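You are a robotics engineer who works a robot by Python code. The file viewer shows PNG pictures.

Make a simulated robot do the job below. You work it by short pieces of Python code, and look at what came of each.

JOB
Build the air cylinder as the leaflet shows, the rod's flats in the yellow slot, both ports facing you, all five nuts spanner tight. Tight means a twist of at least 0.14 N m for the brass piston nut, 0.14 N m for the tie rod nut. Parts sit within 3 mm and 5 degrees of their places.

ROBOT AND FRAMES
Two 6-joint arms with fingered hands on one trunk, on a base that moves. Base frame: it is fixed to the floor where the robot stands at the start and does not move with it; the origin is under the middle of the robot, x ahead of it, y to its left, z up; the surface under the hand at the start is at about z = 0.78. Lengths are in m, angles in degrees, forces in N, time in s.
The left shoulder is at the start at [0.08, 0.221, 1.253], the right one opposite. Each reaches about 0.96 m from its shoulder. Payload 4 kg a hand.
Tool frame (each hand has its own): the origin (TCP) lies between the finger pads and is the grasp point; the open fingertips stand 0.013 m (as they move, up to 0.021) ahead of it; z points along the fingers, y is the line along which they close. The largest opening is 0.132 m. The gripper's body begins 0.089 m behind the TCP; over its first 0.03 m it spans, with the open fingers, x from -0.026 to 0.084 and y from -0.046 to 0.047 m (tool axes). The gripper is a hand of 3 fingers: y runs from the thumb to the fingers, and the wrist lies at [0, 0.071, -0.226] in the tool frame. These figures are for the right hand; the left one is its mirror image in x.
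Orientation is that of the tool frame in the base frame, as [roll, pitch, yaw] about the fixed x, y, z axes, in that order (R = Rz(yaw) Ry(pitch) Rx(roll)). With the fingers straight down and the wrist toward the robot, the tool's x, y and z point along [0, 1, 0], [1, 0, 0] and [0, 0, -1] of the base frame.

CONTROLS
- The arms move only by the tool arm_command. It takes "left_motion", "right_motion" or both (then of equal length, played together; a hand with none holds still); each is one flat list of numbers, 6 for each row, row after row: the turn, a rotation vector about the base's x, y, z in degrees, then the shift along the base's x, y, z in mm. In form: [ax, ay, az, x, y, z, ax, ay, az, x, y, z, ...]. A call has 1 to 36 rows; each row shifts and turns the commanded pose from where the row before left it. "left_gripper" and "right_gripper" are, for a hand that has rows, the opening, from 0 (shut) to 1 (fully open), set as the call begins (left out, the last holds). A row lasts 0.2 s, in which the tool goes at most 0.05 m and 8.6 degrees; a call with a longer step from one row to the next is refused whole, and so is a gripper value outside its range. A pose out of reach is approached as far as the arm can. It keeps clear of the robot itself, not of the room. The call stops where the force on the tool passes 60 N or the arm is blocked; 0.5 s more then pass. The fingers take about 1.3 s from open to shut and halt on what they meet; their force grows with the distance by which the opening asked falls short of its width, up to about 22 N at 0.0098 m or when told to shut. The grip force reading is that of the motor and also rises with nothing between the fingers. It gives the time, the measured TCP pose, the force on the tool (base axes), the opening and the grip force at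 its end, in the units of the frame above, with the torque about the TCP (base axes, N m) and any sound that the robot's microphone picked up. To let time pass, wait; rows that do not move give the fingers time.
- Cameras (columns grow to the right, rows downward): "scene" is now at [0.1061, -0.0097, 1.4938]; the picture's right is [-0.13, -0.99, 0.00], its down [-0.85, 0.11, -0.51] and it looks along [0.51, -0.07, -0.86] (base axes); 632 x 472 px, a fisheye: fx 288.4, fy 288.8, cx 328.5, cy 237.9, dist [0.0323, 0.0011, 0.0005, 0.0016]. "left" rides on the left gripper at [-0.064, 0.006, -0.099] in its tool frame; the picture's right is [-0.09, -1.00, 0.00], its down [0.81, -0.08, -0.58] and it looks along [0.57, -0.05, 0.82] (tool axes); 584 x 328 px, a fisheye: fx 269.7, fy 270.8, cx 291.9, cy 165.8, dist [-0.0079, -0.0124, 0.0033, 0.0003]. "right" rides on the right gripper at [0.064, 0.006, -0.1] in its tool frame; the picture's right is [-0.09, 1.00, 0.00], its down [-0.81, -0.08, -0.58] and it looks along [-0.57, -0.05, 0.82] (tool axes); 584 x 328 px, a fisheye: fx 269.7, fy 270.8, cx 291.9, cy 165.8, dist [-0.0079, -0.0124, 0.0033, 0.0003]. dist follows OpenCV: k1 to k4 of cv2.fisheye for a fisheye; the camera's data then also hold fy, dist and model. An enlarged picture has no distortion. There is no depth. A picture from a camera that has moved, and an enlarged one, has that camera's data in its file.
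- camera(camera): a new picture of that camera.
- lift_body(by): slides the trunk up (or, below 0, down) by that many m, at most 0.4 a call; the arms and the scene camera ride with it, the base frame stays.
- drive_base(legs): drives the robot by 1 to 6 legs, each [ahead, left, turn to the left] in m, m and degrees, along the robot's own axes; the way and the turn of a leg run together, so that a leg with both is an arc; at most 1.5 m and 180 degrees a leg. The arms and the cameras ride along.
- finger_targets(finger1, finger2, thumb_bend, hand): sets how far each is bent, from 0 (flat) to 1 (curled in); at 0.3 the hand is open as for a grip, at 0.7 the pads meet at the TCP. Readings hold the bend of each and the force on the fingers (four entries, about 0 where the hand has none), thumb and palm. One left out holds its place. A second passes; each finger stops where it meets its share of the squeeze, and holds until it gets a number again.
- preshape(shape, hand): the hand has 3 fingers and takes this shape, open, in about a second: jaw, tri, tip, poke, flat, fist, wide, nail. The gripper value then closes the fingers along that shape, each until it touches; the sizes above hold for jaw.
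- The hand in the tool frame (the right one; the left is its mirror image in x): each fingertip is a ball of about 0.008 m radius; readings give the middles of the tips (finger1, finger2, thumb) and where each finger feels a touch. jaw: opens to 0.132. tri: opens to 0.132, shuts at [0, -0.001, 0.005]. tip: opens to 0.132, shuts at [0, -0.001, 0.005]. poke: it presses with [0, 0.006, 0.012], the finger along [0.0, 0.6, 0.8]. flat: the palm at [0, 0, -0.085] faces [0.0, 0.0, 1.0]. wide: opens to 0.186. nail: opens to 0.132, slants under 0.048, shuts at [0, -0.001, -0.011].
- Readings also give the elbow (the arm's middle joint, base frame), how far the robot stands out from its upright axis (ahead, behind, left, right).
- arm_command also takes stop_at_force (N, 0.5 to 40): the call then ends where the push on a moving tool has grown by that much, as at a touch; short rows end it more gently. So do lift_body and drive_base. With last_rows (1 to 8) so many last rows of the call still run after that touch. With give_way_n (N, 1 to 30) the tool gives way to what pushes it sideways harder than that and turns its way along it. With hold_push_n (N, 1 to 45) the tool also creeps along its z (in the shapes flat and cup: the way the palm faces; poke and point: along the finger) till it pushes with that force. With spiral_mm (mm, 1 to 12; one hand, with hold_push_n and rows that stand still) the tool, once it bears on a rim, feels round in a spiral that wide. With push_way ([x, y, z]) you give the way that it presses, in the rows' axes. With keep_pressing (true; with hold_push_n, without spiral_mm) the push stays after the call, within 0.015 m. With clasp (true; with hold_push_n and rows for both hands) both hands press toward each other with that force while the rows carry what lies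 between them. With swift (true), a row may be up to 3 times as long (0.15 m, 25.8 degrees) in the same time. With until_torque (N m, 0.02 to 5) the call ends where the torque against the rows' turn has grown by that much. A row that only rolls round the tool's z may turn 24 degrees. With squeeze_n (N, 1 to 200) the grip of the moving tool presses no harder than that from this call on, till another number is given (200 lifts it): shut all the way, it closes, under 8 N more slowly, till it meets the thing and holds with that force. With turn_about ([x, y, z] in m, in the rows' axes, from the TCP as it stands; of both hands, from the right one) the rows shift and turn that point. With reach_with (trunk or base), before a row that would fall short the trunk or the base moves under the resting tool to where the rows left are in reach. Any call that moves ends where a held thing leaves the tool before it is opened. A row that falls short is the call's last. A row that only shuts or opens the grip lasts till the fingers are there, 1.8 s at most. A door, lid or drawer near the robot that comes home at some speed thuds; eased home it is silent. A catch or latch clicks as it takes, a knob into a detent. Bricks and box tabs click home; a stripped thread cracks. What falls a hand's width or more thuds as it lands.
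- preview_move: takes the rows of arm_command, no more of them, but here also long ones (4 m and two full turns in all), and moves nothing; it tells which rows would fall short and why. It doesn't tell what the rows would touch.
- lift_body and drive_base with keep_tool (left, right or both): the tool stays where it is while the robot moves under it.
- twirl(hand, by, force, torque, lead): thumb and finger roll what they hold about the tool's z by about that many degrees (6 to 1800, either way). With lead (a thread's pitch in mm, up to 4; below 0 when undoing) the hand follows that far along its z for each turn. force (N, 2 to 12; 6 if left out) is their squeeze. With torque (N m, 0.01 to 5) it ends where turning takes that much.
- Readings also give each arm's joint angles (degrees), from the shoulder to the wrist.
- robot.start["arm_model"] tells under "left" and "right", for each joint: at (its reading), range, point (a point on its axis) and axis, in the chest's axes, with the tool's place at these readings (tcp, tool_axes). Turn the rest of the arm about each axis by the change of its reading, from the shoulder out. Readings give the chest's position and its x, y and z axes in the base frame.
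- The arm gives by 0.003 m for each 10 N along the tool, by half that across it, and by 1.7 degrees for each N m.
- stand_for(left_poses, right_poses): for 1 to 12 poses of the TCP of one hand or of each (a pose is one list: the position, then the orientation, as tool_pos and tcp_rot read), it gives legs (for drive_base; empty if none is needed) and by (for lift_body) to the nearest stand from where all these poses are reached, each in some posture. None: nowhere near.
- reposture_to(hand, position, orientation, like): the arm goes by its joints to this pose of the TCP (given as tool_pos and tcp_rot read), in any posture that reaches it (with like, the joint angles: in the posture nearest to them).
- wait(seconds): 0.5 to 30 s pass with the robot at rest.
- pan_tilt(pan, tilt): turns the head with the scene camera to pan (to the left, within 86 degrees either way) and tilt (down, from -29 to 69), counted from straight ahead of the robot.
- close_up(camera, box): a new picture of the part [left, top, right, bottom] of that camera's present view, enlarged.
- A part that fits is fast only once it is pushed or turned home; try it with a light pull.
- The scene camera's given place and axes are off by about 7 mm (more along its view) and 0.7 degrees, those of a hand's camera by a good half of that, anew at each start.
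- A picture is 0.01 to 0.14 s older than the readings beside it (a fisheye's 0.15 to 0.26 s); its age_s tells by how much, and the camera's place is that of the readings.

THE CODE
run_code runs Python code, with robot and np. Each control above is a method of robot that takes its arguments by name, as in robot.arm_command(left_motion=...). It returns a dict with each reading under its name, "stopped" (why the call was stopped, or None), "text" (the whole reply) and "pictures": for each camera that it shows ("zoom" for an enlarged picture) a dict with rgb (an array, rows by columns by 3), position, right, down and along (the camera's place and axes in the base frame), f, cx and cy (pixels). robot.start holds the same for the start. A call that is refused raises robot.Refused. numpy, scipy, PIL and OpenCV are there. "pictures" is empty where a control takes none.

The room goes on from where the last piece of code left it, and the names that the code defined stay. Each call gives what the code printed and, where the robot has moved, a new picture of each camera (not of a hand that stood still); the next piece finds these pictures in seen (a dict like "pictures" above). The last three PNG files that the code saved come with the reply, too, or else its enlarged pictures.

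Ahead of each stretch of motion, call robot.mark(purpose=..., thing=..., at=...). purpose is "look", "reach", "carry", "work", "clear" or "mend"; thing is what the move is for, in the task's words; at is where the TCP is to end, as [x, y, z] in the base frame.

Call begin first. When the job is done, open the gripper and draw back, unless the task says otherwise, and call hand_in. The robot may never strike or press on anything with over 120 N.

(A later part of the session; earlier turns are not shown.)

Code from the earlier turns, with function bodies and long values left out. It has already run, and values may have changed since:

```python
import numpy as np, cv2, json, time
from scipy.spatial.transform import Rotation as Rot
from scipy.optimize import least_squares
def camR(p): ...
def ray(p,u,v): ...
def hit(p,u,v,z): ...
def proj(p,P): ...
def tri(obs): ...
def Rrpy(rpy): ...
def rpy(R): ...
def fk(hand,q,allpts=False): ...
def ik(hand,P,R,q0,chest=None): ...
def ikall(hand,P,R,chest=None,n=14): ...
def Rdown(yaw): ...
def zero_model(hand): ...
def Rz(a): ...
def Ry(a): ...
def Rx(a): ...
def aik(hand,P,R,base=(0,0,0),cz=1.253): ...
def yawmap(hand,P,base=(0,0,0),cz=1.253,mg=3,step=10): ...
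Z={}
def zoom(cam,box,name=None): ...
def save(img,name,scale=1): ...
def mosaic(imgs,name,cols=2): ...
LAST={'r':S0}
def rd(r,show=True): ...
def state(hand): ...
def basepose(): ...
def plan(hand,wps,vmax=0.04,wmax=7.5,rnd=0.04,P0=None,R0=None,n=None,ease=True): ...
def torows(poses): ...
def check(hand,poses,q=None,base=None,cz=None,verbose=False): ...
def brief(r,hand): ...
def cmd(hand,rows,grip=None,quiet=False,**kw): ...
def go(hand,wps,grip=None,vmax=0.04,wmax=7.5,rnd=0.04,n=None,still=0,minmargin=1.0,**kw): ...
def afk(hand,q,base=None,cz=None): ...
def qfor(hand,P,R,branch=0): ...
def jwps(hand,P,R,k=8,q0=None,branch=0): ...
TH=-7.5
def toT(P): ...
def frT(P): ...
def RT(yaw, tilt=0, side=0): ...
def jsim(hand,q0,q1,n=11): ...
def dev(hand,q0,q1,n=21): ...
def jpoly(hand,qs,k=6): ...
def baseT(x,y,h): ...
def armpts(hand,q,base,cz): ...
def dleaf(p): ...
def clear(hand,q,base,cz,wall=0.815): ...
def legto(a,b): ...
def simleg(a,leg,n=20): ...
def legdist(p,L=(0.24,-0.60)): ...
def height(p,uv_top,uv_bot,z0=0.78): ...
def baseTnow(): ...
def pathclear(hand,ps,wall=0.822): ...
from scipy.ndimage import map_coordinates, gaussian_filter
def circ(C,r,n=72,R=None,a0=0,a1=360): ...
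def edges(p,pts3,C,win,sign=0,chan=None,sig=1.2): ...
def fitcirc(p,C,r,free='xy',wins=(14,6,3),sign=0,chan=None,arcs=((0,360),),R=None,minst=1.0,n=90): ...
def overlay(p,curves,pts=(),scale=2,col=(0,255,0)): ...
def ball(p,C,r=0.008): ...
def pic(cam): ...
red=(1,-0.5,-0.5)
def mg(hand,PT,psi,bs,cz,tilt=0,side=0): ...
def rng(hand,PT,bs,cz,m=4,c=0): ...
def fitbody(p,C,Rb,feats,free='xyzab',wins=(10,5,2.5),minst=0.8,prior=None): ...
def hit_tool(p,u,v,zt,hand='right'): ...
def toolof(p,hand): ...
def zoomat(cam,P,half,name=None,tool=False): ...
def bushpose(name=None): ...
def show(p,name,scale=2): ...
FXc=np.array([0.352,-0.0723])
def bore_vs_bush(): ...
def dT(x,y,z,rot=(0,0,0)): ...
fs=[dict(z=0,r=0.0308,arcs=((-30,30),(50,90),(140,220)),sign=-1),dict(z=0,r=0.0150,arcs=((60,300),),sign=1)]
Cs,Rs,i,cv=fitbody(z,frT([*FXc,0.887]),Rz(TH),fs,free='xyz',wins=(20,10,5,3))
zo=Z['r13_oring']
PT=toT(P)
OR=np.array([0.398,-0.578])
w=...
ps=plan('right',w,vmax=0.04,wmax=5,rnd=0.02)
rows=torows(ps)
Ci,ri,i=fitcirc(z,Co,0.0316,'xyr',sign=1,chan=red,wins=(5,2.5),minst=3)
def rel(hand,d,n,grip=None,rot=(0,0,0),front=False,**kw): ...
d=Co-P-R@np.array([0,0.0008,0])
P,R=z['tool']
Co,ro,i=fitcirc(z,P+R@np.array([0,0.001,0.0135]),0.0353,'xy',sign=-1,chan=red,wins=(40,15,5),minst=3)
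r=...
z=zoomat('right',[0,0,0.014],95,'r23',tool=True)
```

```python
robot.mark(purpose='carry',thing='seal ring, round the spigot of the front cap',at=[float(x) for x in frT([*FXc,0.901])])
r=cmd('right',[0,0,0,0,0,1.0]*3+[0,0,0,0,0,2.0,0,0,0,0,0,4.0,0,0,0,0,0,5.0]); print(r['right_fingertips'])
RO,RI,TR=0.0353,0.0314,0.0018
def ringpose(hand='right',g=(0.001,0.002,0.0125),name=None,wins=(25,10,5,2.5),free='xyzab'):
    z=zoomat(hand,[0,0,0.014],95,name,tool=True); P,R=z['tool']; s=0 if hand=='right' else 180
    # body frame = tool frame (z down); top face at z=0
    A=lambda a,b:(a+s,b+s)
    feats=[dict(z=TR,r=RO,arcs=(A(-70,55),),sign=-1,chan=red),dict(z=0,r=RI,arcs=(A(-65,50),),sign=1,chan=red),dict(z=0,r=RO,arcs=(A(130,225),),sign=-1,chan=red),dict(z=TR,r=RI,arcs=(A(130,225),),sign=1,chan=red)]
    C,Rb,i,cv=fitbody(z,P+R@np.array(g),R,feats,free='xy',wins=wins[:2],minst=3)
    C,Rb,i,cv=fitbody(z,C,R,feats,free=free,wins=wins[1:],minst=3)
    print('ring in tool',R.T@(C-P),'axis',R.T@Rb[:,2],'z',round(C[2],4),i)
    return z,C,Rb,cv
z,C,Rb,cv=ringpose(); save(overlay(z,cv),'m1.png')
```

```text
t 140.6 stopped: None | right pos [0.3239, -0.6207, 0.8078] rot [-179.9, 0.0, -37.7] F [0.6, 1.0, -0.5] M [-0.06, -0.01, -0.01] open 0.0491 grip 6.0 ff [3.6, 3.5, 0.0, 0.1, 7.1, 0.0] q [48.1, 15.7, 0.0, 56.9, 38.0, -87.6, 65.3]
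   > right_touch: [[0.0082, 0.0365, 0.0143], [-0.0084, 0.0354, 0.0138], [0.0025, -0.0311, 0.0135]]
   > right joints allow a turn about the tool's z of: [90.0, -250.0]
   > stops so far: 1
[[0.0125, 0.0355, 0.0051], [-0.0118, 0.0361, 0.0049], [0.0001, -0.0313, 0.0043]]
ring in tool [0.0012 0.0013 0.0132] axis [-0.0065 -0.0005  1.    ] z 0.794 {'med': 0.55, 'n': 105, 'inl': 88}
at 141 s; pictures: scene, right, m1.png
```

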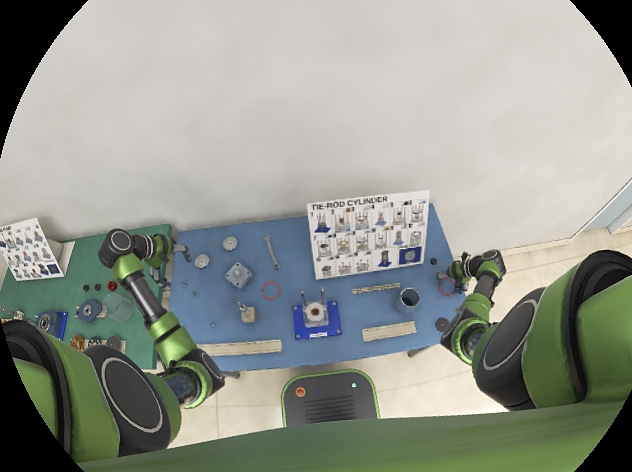

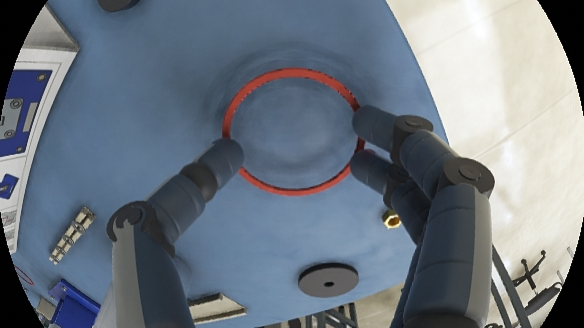

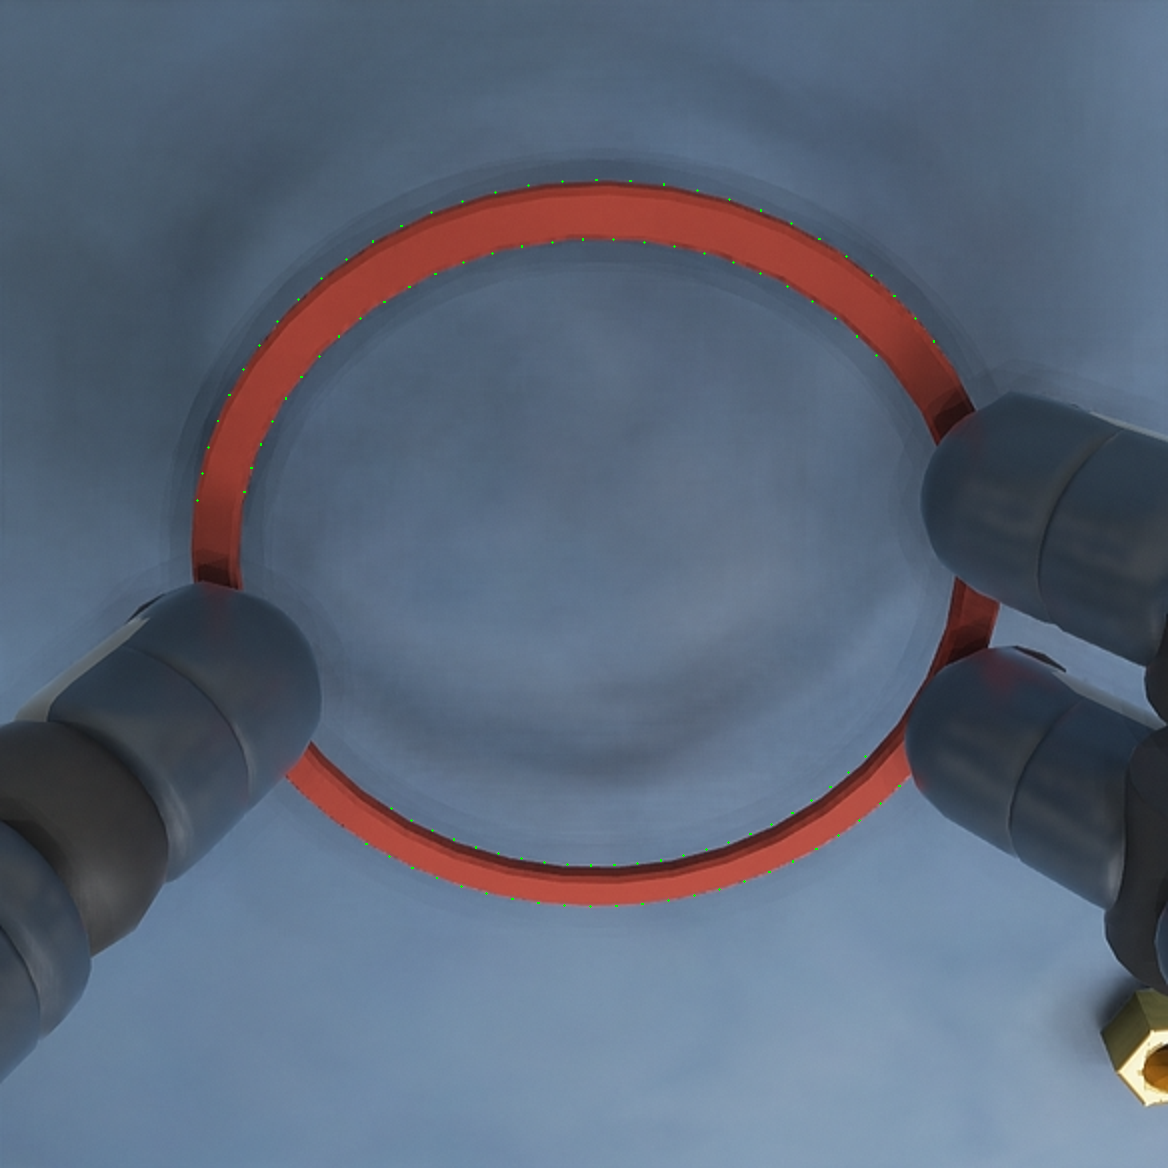

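```python
FXr=np.array([0.3542,-0.0724])
P,R=state('right'); PT=toT(P)
tg=frT([*FXr,1.026])-RT(0)@np.array([0.0012,0.0013,0.0132])
w=[(frT([PT[0],PT[1]+0.005,0.88]),RT(-28)),(frT([0.39,-0.50,0.97]),RT(-24)),(frT([0.37,-0.22,1.06]),RT(-8)),(np.array([tg[0],tg[1],1.06]),RT(0)),(tg,RT(0))]
r=go('right',w,vmax=0.035,wmax=5,rnd=0.02,still=1); print(toT(r['right_tool_pos']))
z,C,Rb,cv=ringpose(name='r24_ring'); save(overlay(z,cv),'m1.png')
zs=zoomat('right',frT([*FXc,0.888]),40,'r24_spig'); save(zs,'m2.png')
```

```text
t 145.7 stopped: None | right pos [0.3413, -0.1166, 1.04] rot [-180.0, 0.0, -7.5] F [0.3, -0.2, 0.7] M [0.01, 0.02, 0.0] open 0.0492 grip 6.1 ff [3.3, 3.1, 0.0, 0.0, 6.5, 0.0] q [-28.0, -4.7, 0.0, 121.4, 34.6, -94.1, 127.7]
   > right_touch: [[0.007, 0.0376, 0.0142], [-0.0076, 0.0369, 0.0139], [0.0045, -0.0329, 0.014]]
   > right joints allow a turn about the tool's z of: [40.0, -30.0]
   > stops so far: 1
[ 0.3536 -0.0711  1.04  ]
ring in tool [0.0015 0.0013 0.0135] axis [-0.0081  0.0061  0.9999] z 1.0267 {'med': 0.48, 'n': 103, 'inl': 91}
at 146 s; pictures: scene, right, m1.png, m2.png
```

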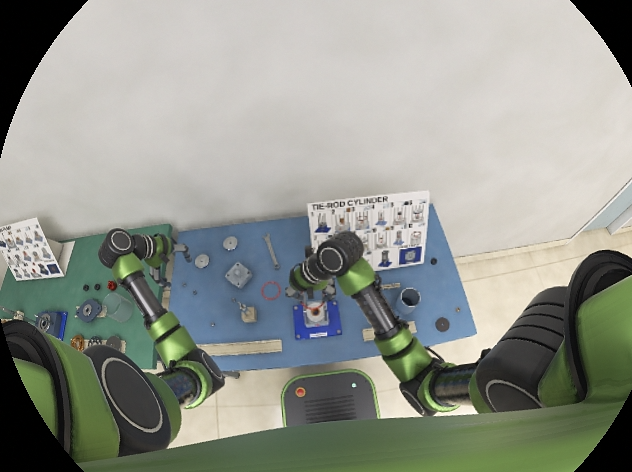

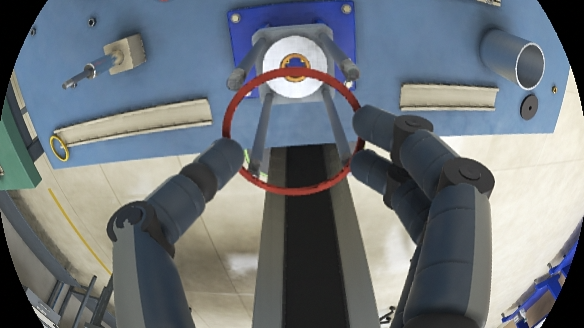

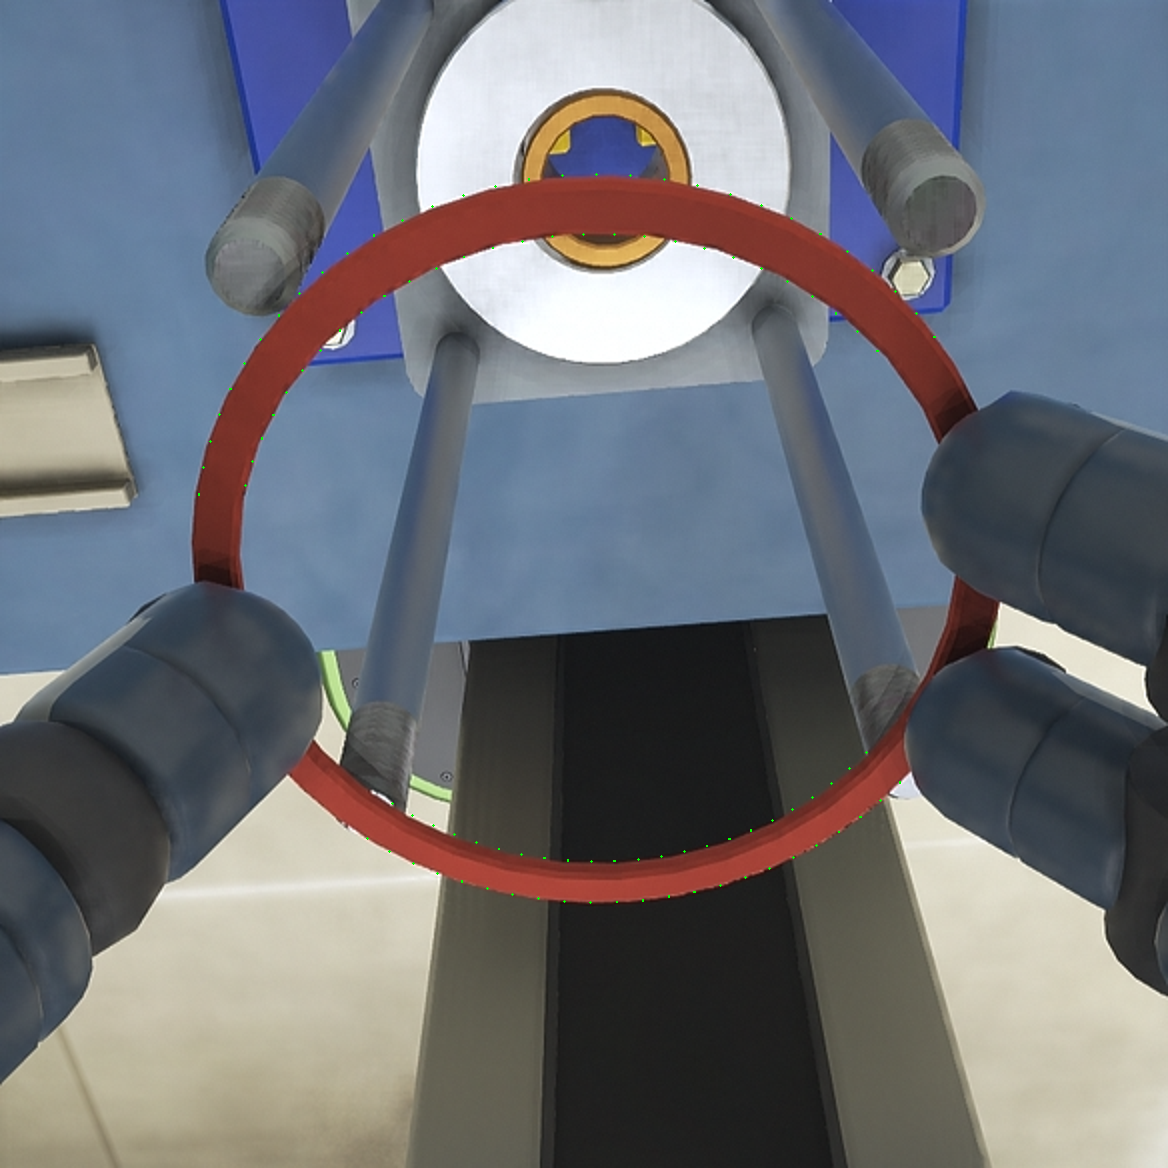

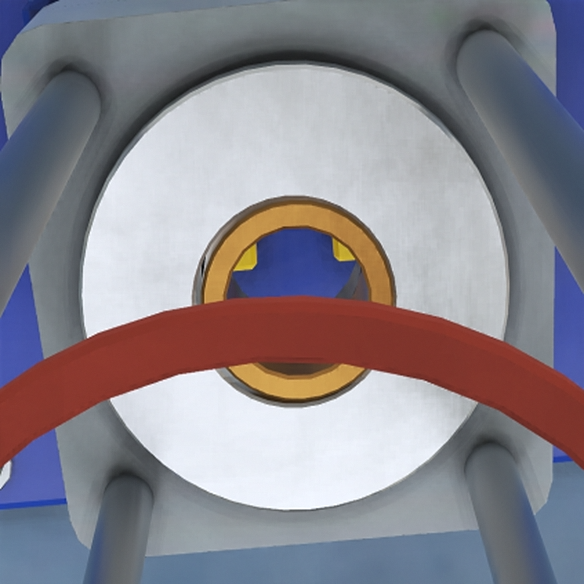

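```python
HS=0.02825; RR=0.004
def rodlines(p,C,Rb,spec,hs=None,rr=None):
    # spec: list of (ix,iy,z0,z1,sides) in body frame with z up, origin at rod-top level
    hs=hs or HS; rr=rr or RR; o=np.array(p['position']); out=[]
    for ix,iy,z0,z1,sides in spec:
        c=C+Rb@np.array([ix*hs,iy*hs,0]); ax=Rb[:,2]
        v=o-c; v=v-ax*(v@ax); L=np.linalg.norm(v); v/=L; u=np.cross(ax,v); ca=rr/L; sa=np.sqrt(1-ca*ca)
        for s in sides:
            zz=np.linspace(z0,z1,14); base=c+np.outer(zz,ax); out.append((base+rr*(ca*v+s*sa*u),base))
    return out
def edges2(p,pts,ref,win,sig=1.2):
    im=p['rgb'].astype(float); key=('g',id(p))
    if '_g' not in p: p['_g']=[gaussian_filter(im[...,c],sig) for c in range(3)]
    ims=p['_g']; uv=proj(p,pts); nr=uv-proj(p,ref); tg=np.gradient(uv,axis=0); n2=np.c_[tg[:,1],-tg[:,0]]; n2/=np.linalg.norm(n2,axis=1)[:,None]; n2*=np.sign(np.sum(n2*nr,1))[:,None]
    s=np.arange(-win,win+0.01,0.25); out=[];st=[]
    for q,n in zip(uv,n2):
        xs=q[0]+s*n[0]; ys=q[1]+s*n[1]
        if xs.min()<1 or ys.min()<1 or xs.max()>im.shape[1]-2 or ys.max()>im.shape[0]-2: out.append(q); st.append(0); continue
        m=np.linalg.norm([np.gradient(map_coordinates(i,[ys,xs],order=1),s) for i in ims],axis=0); k=np.argmax(m); out.append(q+s[k]*n); st.append(m[k] if 0<k<len(s)-1 else 0)
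    return np.array(out),np.array(st),n2
def fitcage(ps,C,Rb,spec,circs=(),free='xyzc',wins=(10,5,2.5),minst=1.5):
    C=np.array(C,float); rr=RR
    def items(p,C,Rb,rr):
        out=rodlines(p,C,Rb,spec,rr=rr)
        for (x,y,zz,r,a,b) in circs:
            c=C+Rb@np.array([x,y,zz]); P=circ(c,r,max(int((b-a)/10),5),Rb,a,b); out.append((P,np.tile(c,(len(P),1))))
        return out
    for win in wins:
        D=[]
        for p in ps:
            E=[edges2(p,P,ref,win) for P,ref in items(p,C,Rb,rr)]
            D.append((np.vstack([x[0] for x in E]),np.concatenate([x[1] for x in E])>minst,np.vstack([x[2] for x in E])))
        def unpack(x):
            d=np.zeros(3); w=np.zeros(3); r_=rr
            for k,v in zip(free,x):
                if k in 'xyz': d['xyz'.index(k)]=v/1000
                elif k=='r': r_=rr+v/1000
                else: w['abc'.index(k)]=np.radians(v)
            return C+Rb@d,Rb@Rot.from_rotvec(w).as_matrix(),r_
        def fn(x):
            c,R,r_=unpack(x); return np.concatenate([np.sum((proj(p,np.vstack([q[0] for q in items(p,c,R,r_)]))-e)*nr,1)[ok] for p,(e,ok,nr) in zip(ps,D)])
        s=least_squares(fn,np.zeros(len(free)),loss='cauchy',f_scale=max(win/6,0.6)); C,Rb,rr=unpack(s.x)
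    return C,Rb,dict(med=round(float(np.median(np.abs(s.fun))),2),n=len(s.fun),inl=int((np.abs(s.fun)<1).sum()),rr=round(rr,5)),[q[0] for q in items(ps[0],C,Rb,rr)]
Cring=C.copy()
spec=[(1,1,-0.10,-0.003,(1,-1)),(1,-1,-0.10,-0.003,(1,-1)),(-1,1,-0.125,-0.008,(1,-1)),(-1,-1,-0.125,-0.015,(1,-1))]
circs=[(HS,HS,0,0.0031,0,350),(HS,-HS,0,0.0031,0,350)]
Cc,Rc,i,cvc=fitcage([z],frT([0.352,-0.072,1.017]),Rz(TH),spec,circs,free='xyc',wins=(14,8))
Cc,Rc,i,cvc=fitcage([z],Cc,Rc,spec,circs,free='xyzabcr',wins=(6,3,2)); print(toT(Cc),Rot.from_matrix(Rz(-TH)@Rc).as_rotvec(degrees=True),i)
print('cage - ring mm',toT(Cc-Cring)*1000)
save(overlay(z,cvc),'m1.png')
Cs,Rs,i,_=fitbody(zs,frT([*FXc,0.888]),Rz(TH),[dict(z=0,r=0.0308,arcs=((-90,90),(135,225)),sign=-1)],free='xyz',wins=(14,7,3)); print('spigot',toT(Cs),i)
```

```text
[ 0.3536 -0.0727  1.0189] [-0.0677  0.0995 -0.3374] {'med': 0.37, 'n': 156, 'inl': 134, 'rr': np.float64(0.00395)}
cage - ring mm [-0.1201 -1.7243 -7.8091]
spigot [ 0.3535 -0.0729  0.8885] {'med': 0.29, 'n': 66, 'inl': 53}
at 146 s; pictures: m1.png
```

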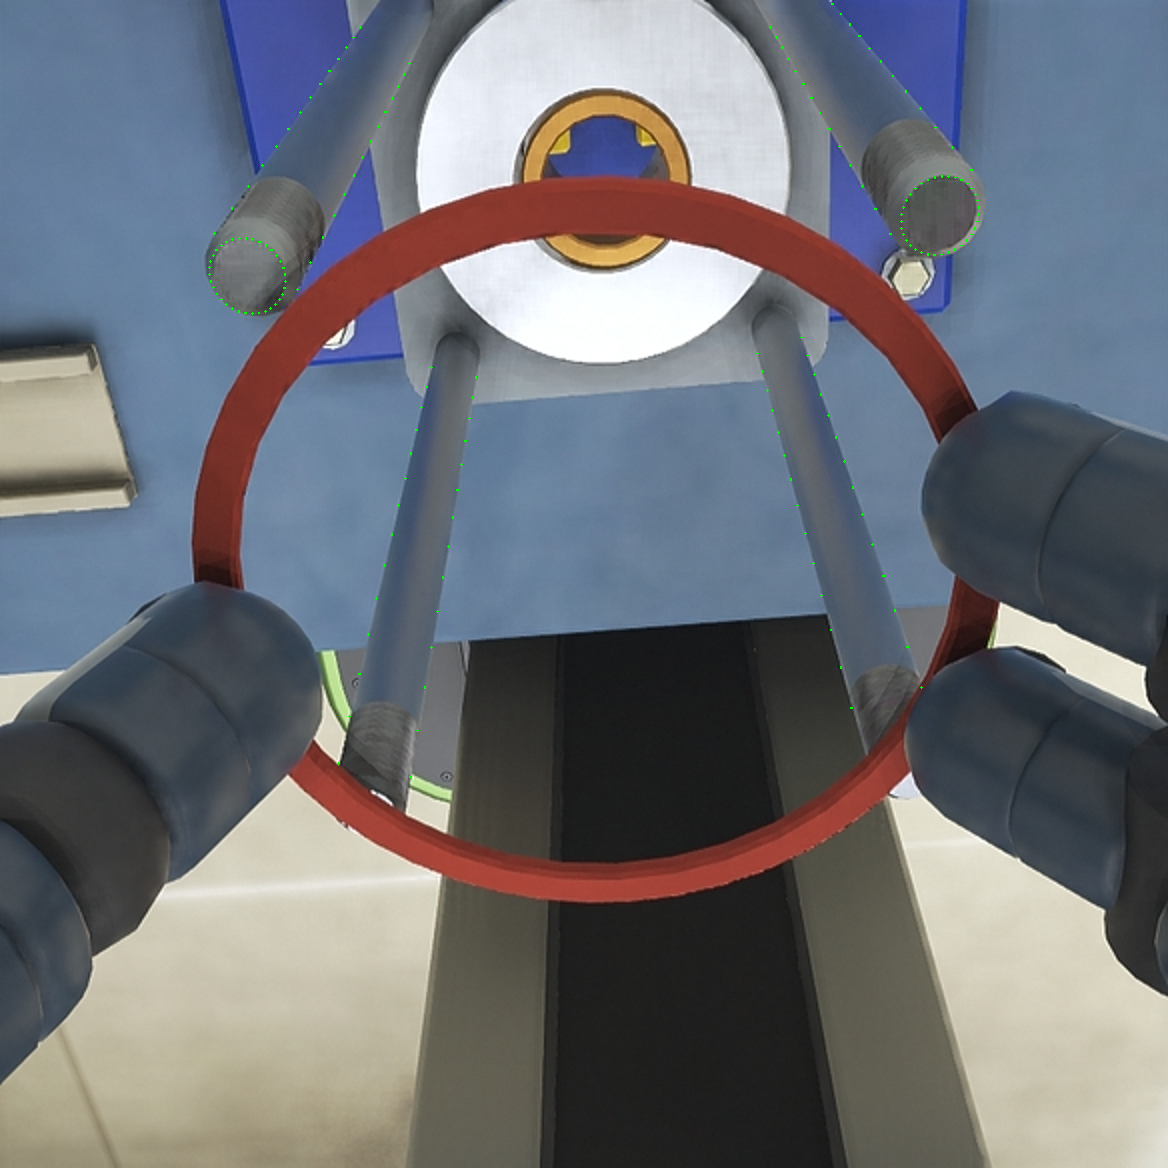

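```python
YAWC=-0.35
def cage(z,zmax=-0.003,free='xyzc',tops=True,zmin=-0.12,front=-0.015):
    spec=[(1,1,max(zmin,-0.10),zmax,(1,-1)),(1,-1,max(zmin,-0.10),zmax,(1,-1)),(-1,1,zmin,min(front,zmax),(1,-1)),(-1,-1,zmin,min(front,zmax),(1,-1))]
    circs=[(HS,HS,0,0.0031,0,350),(HS,-HS,0,0.0031,0,350)] if tops else []
    zs_=z if isinstance(z,list) else [z]
    Cc,Rc,i,cvc=fitcage(zs_,frT([0.353,-0.0725,1.018]),Rz(TH+YAWC),spec,circs,free='xy',wins=(22,12,6))
    Cc,Rc,i,cvc=fitcage(zs_,Cc,Rc,spec,circs,free=free if tops else free.replace('z',''),wins=(6,3,2)); print('cage',toT(Cc),i)
    return Cc,Rc,cvc
r=cmd('right',dT(-0.1,-1.7,-2.5)+dT(0,0,-2.5)+[0]*6,quiet=True)
z,C,Rb,cv=ringpose(wins=(8,5,3,2.5)); Cc,Rc,cvc=cage(z); print('cage - ring mm',toT(Cc-C)*1000)
save(overlay(z,cv+cvc),'m1.png')
```

```text
ring in tool [0.0015 0.0013 0.0135] axis [-0.0089  0.0034  1.    ] z 1.019 {'med': 0.51, 'n': 104, 'inl': 89}
cage [ 0.3512 -0.0738  1.0155] {'med': 0.47, 'n': 155, 'inl': 133, 'rr': 0.004}
cage - ring mm [ 0.2451  1.6243 -3.5595]
at 147 s; pictures: scene, right, m1.png
```

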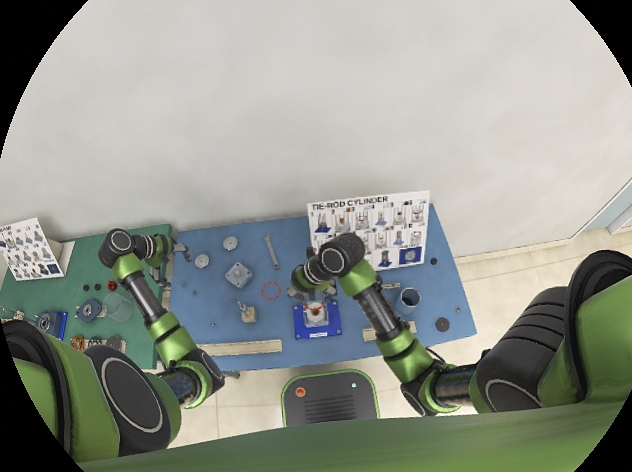

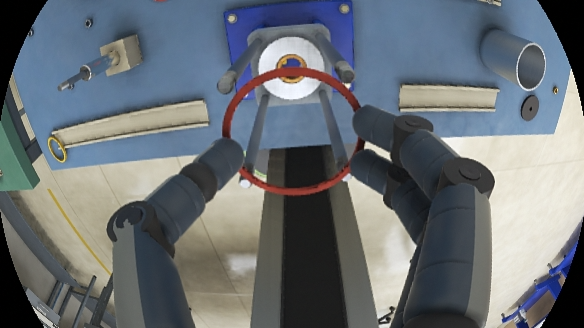

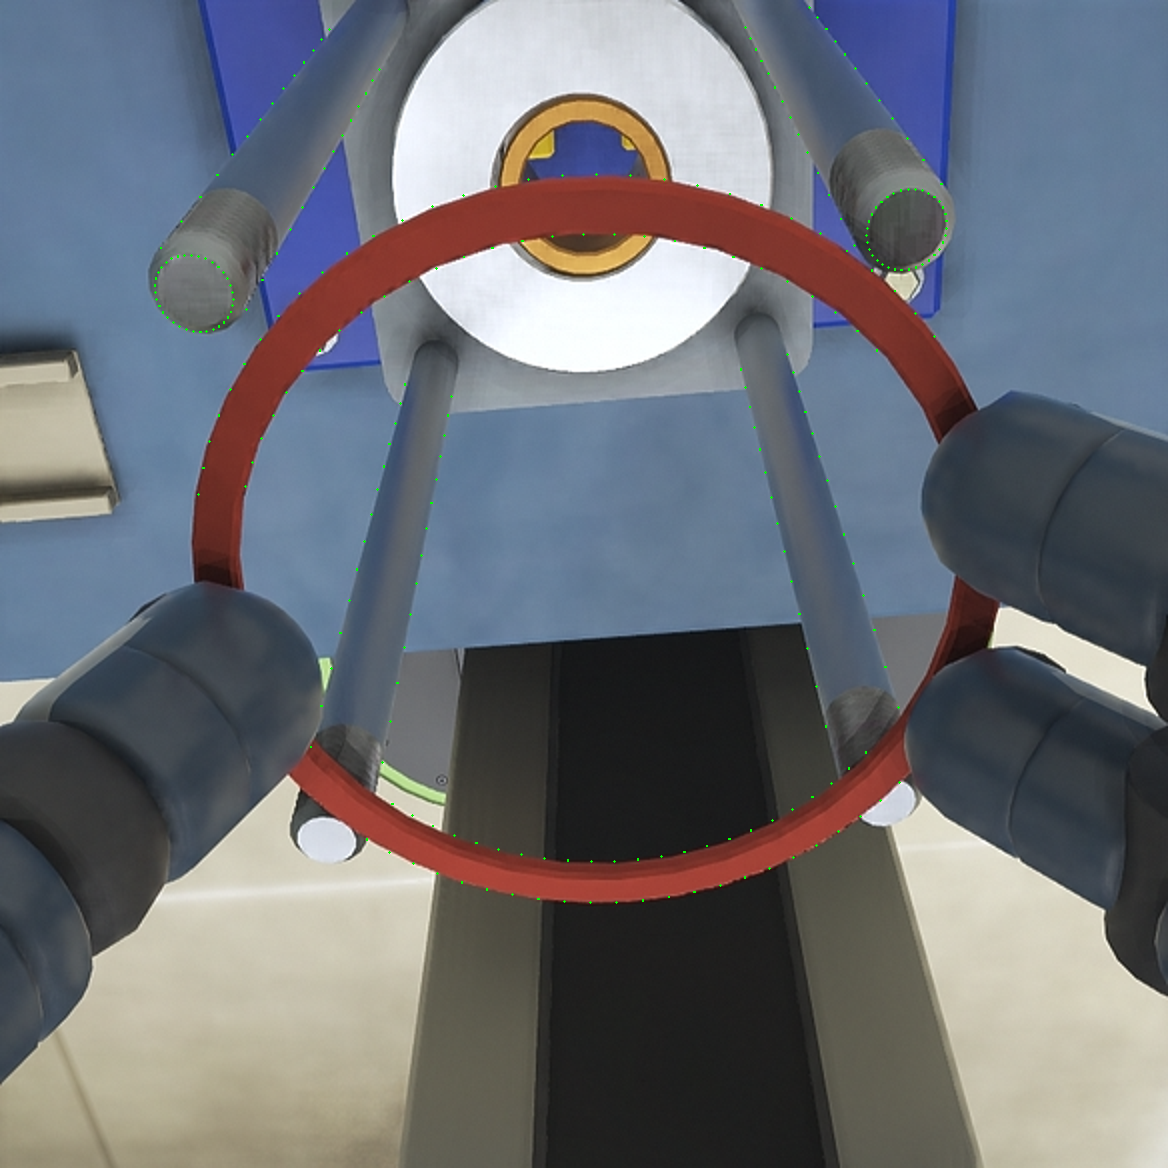

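```python
print(LAST['r']['right_tool_pos'],toT(LAST['r']['right_tool_pos']),LAST['r']['right_joint angles'])
r=cmd('right',dT(0.1,0.8,0)+[0]*12); print(toT(r['right_tool_pos']))
z,C,Rb,cv=ringpose(wins=(8,5,3,2.5)); Cc,Rc,cvc=cage(z); print('cage - ring mm',toT(Cc-C)*1000)
```

```text
[0.3403, -0.1191, 1.0334] [ 0.3529 -0.0737  1.0334] [-27.7, -5.2, 0.0, 120.9, 34.7, -93.5, 126.9]
t 147.2 stopped: None | right pos [0.3402, -0.1191, 1.0334] rot [-180.0, 0.0, -7.5] F [-0.4, 0.5, -0.3] M [-0.01, 0.0, -0.01] open 0.0492 grip 6.4 ff [3.3, 3.1, 0.0, 0.0, 6.6, 0.0] q [-27.7, -5.2, 0.0, 120.9, 34.7, -93.4, 126.9]
   > left_mean force: [-0.05, 0.03, -0.21]
   > right_mean force: [0.28, 0.03, 0.09]
   > right_touch: [[0.0064, 0.0366, 0.0139], [-0.0067, 0.0356, 0.0137], [0.0048, -0.0331, 0.0142]]
   > right joints allow a turn about the tool's z of: [40.0, -30.0]
   > stops so far: 1
[ 0.3528 -0.0737  1.0334]
ring in tool [0.0015 0.0013 0.0135] axis [-0.0082  0.0039  1.    ] z 1.019 {'med': 0.5, 'n': 103, 'inl': 89}
cage [ 0.3512 -0.0741  1.0162] {'med': 0.51, 'n': 158, 'inl': 128, 'rr': 0.004}
cage - ring mm [ 0.3466  1.2839 -2.8701]
at 147 s; pictures: scene, 295_zoom.png
```

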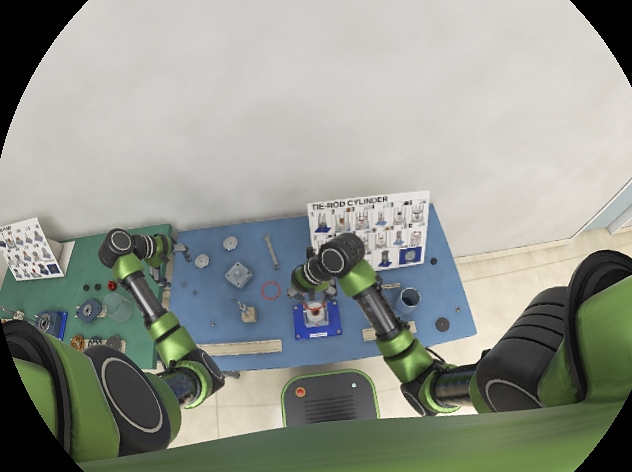

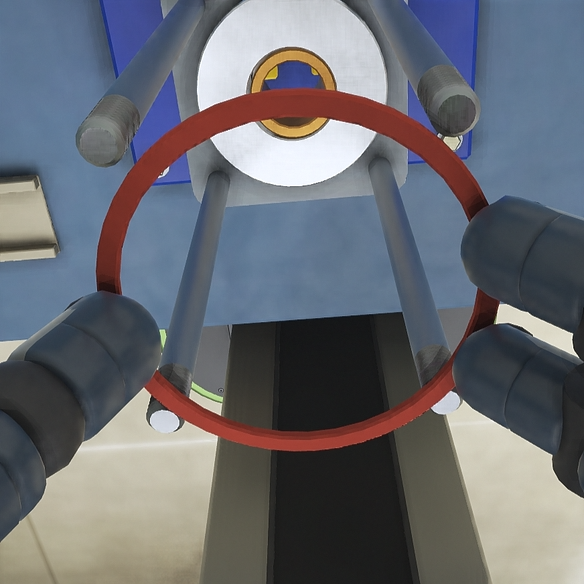

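```python
r=cmd('right',dT(0.2,0.9,0)+[0]*6,quiet=True); print(toT(r['right_tool_pos']))
z,C,Rb,cv=ringpose(wins=(8,5,3,2.5)); Cc,Rc,cvc=cage(z); e=toT(Cc-C)*1000; print('cage - ring mm',e)
if np.hypot(*e[:2])<0.7:
    r=cmd('right',dT(e[0]*0.5,e[1]*0.5,-1.5)+dT(0,0,-1.5)*3+dT(0,0,-3)*2,stop_at_force=2.5); print(toT(r['right_tool_pos']))
    z,C,Rb,cv=ringpose(wins=(8,5,3,2.5)); Cc,Rc,cvc=cage(z); e=toT(Cc-C)*1000; print('cage - ring mm',e)
save(overlay(z,cv+cvc),'m1.png')
```

```text
[ 0.3527 -0.0715  1.0332]
ring in tool [0.0015 0.0013 0.0135] axis [-0.0089  0.0025  1.    ] z 1.0208 {'med': 0.53, 'n': 103, 'inl': 91}
cage [ 0.3515 -0.0709  1.0176] {'med': 0.43, 'n': 155, 'inl': 125, 'rr': 0.004}
cage - ring mm [ 0.3096  0.3523 -3.1745]
t 149.4 stopped: None | right pos [0.3416, -0.1162, 1.0222] rot [-180.0, 0.0, -7.5] F [-0.4, -0.4, 0.2] M [0.0, -0.02, 0.04] open 0.0492 grip 5.6 ff [3.3, 3.1, 0.0, 0.0, 6.5, 0.0] q [-27.9, -5.6, 0.0, 119.2, 34.6, -91.7, 125.9]
   > right_touch: [[0.0076, 0.0369, 0.0139], [-0.007, 0.0359, 0.0142], [0.0052, -0.0325, 0.0133]]
   > right joints allow a turn about the tool's z of: [40.0, -30.0]
   > stops so far: 1
[ 0.3538 -0.0706  1.0222]
ring in tool [0.0014 0.0013 0.0137] axis [-0.0122  0.0065  0.9999] z 1.0087 {'med': 0.58, 'n': 101, 'inl': 85}
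cage [ 0.3523 -0.0733  1.0164] {'med': 0.48, 'n': 159, 'inl': 135, 'rr': 0.004}
cage - ring mm [ 0.1245 -0.5234  7.7091]
at 149 s; pictures: scene, right, m1.png
```

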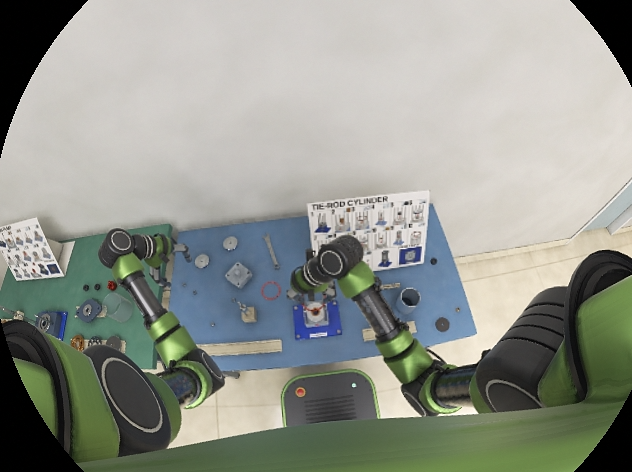

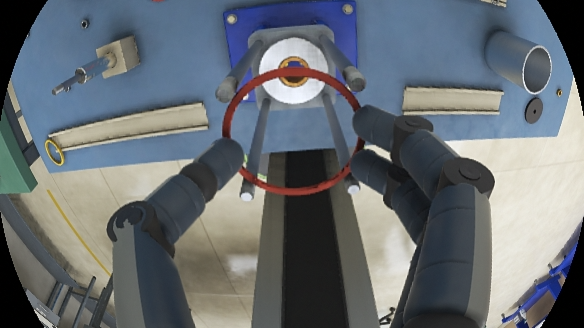

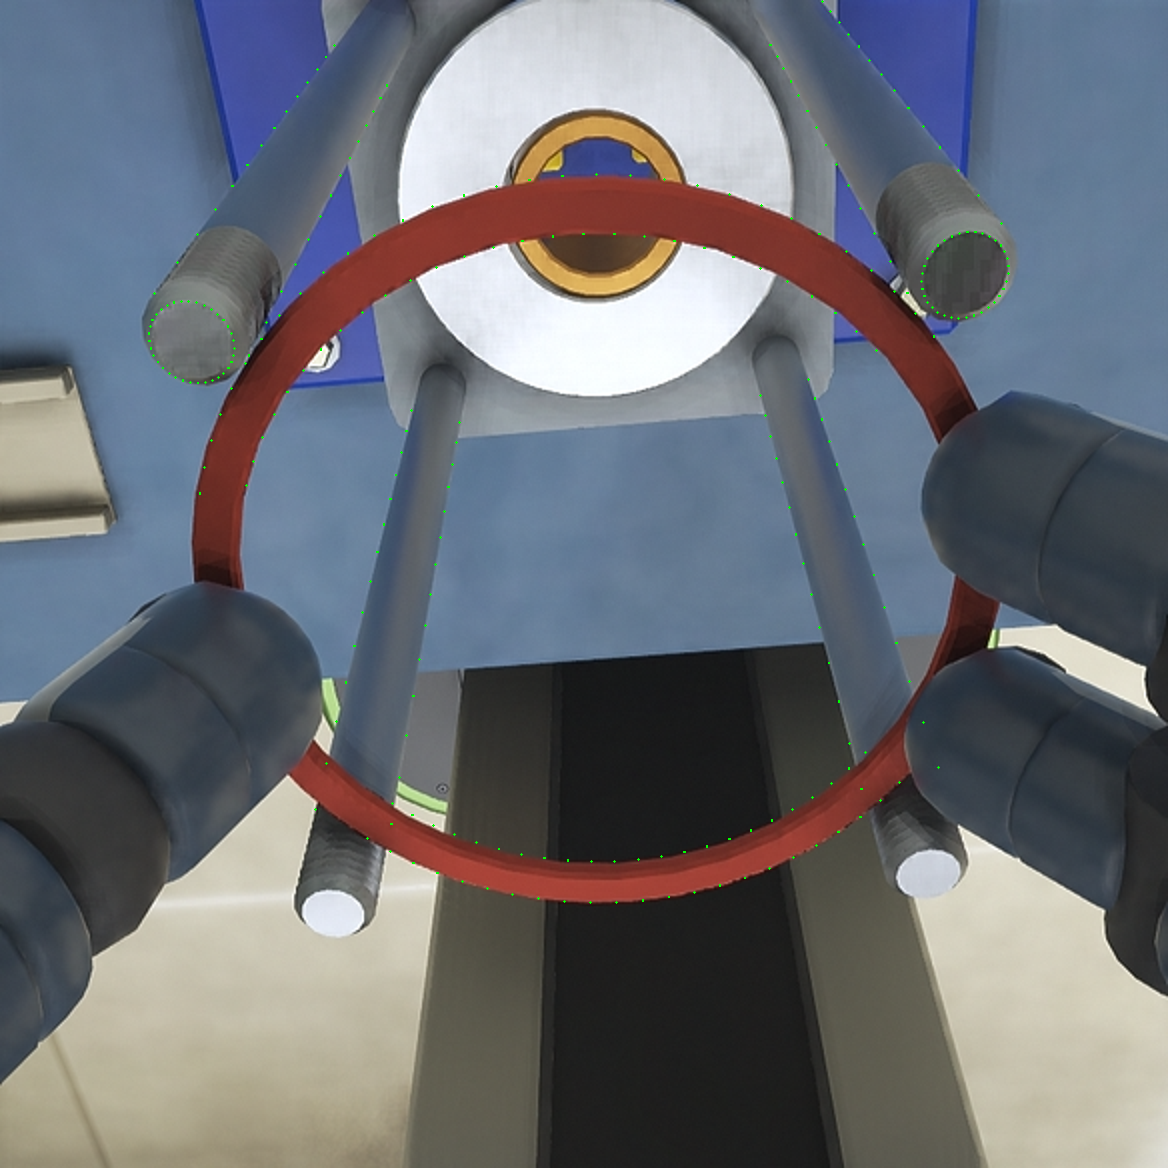

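```python
def spigot(z,guess=None,arcs=((-60,60),(135,225)),free='xyz'):
    g=frT([0.353,-0.0725,0.888]) if guess is None else guess
    f=[dict(z=0,r=0.0308,arcs=arcs,sign=-1,chan=(0,0.5,0.5)),dict(z=0,r=0.0150,arcs=((60,300),),sign=1,chan=(0,0,1))]
    Cs,Rs,i,cv=fitbody(z,g,Rz(TH),f,free='xy',wins=(20,10,5)); Cs,Rs,i,cv=fitbody(z,Cs,Rz(TH),f,free=free,wins=(5,3)); print('spigot',toT(Cs),i); return Cs,cv
for k in range(3):
    c=np.where(np.abs(e[:2])>0.3,0.6*e[:2],0)
    r=cmd('right',dT(c[0],c[1],-5)+dT(0,0,-5)*6,stop_at_force=2.5,quiet=True); print(r['stopped'],toT(r['right_tool_pos']),r['right_force'],r['right_opening'])
    z,C,Rb,cv=ringpose(wins=(8,5,3,2.5)); Cs,cvs=spigot(z); e=toT(Cs-C)*1000; print('spigot - ring mm',e)
    P,R=z['tool']
    if r['stopped'] or abs((R.T@Rb[:,2])[2])<np.cos(np.radians(2.5)) or np.hypot(*e[:2])>1.6: break
save(overlay(z,cv+cvs),'m1.png')
```

```text
None [ 0.3532 -0.0715  0.9861] [-1.0, 0.0, 1.0] 0.0492
ring in tool [0.0013 0.0013 0.0139] axis [-0.0154  0.0057  0.9999] z 0.9742 {'med': 0.52, 'n': 100, 'inl': 87}
spigot [ 0.3517 -0.0715  0.8872] {'med': 0.31, 'n': 106, 'inl': 88}
spigot - ring mm [  0.1047  -0.2996 -86.9989]
None [ 0.354  -0.0714  0.9521] [-0.7, 0.0, 0.3] 0.0492
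ring in tool [0.0014 0.0013 0.0139] axis [-0.0159  0.0068  0.9999] z 0.9379 {'med': 0.5, 'n': 102, 'inl': 90}
spigot [ 0.3531 -0.0715  0.8864] {'med': 0.25, 'n': 111, 'inl': 93}
spigot - ring mm [  0.6709  -0.3821 -51.4606]
None [ 0.3548 -0.0712  0.9173] [-0.2, -0.3, -0.1] 0.0492
ring in tool [0.0014 0.0013 0.0137] axis [-0.0112  0.0044  0.9999] z 0.9032 {'med': 0.53, 'n': 99, 'inl': 82}
spigot [ 0.3518 -0.0721  0.8856] {'med': 0.37, 'n': 88, 'inl': 81}
spigot - ring mm [ -1.6473  -0.1544 -17.6761]
at 155 s; pictures: scene, right, m1.png
```

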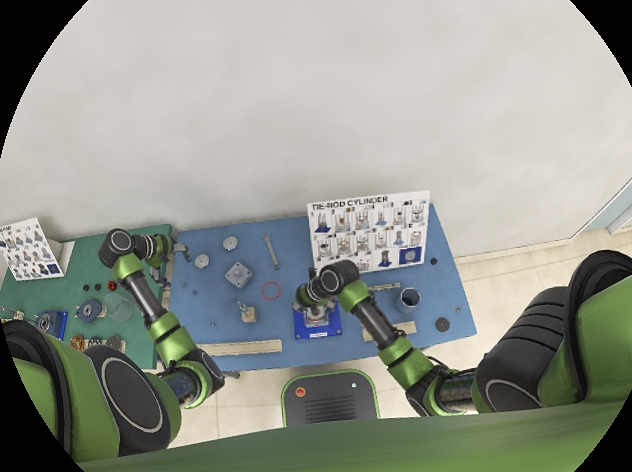

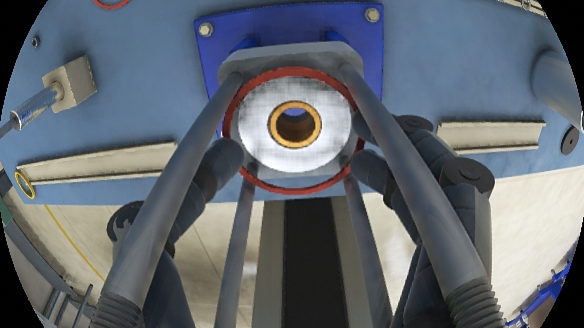

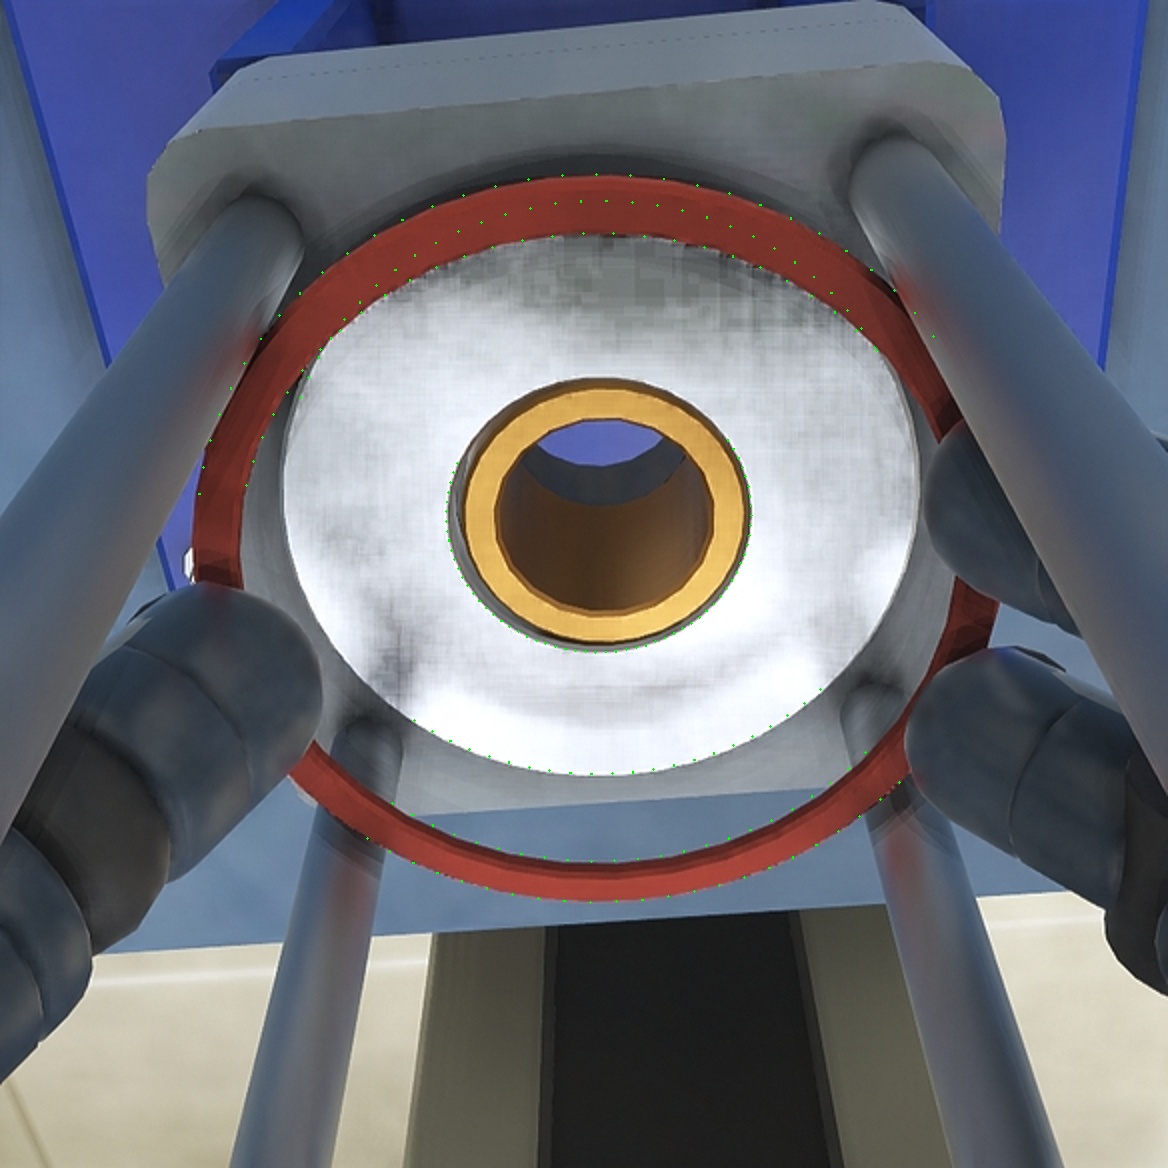

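```python
Cs,cvs=spigot(z,arcs=((62,112),(140,220),(248,298))); e=toT(Cs-C)*1000; print('spigot - ring mm',e)
Cc,Rc,i,_=fitcage([z],Cs+[0,0,0.13],Rz(TH+YAWC),[(1,1,-0.13,-0.07,(1,-1)),(1,-1,-0.13,-0.07,(1,-1)),(-1,1,-0.105,-0.07,(1,-1)),(-1,-1,-0.105,-0.07,(1,-1))],free='xy',wins=(10,5,2.5)); print('rods - ring',toT(Cc-C)*1000,i)
e=(e+toT(Cc-C)*1000)/2; c=np.where(np.abs(e[:2])>0.3,0.6*e[:2],0)
r=cmd('right',dT(c[0],c[1],-3)+dT(0,0,-3)*2+dT(0,0,-2)*2,stop_at_force=2.5,quiet=True); print(r['stopped'],toT(r['right_tool_pos']),r['right_force'],r['right_opening'])
z,C,Rb,cv=ringpose(wins=(8,5,3,2.5)); Cs,cvs=spigot(z,arcs=((140,220),)); e=toT(Cs-C)*1000; print('spigot - ring mm',e)
save(overlay(z,cv+cvs),'m1.png')
```

```text
spigot [ 0.3522 -0.0722  0.8862] {'med': 0.44, 'n': 103, 'inl': 90}
spigot - ring mm [ -1.2391  -0.2367 -17.0231]
rods - ring [ -0.706   -0.2247 112.9769] {'med': 0.26, 'n': 99, 'inl': 95, 'rr': 0.004}
None [ 0.3529 -0.0729  0.9025] [0.5, 0.1, -0.6] 0.0492
ring in tool [0.0014 0.0013 0.0136] axis [-0.0152 -0.0054  0.9999] z 0.8908 {'med': 0.51, 'n': 102, 'inl': 78}
spigot [ 0.3523 -0.0715  0.8847] {'med': 0.19, 'n': 71, 'inl': 60}
spigot - ring mm [-0.6303  0.5438 -6.049 ]
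at 157 s; pictures: scene, right, m1.png
```

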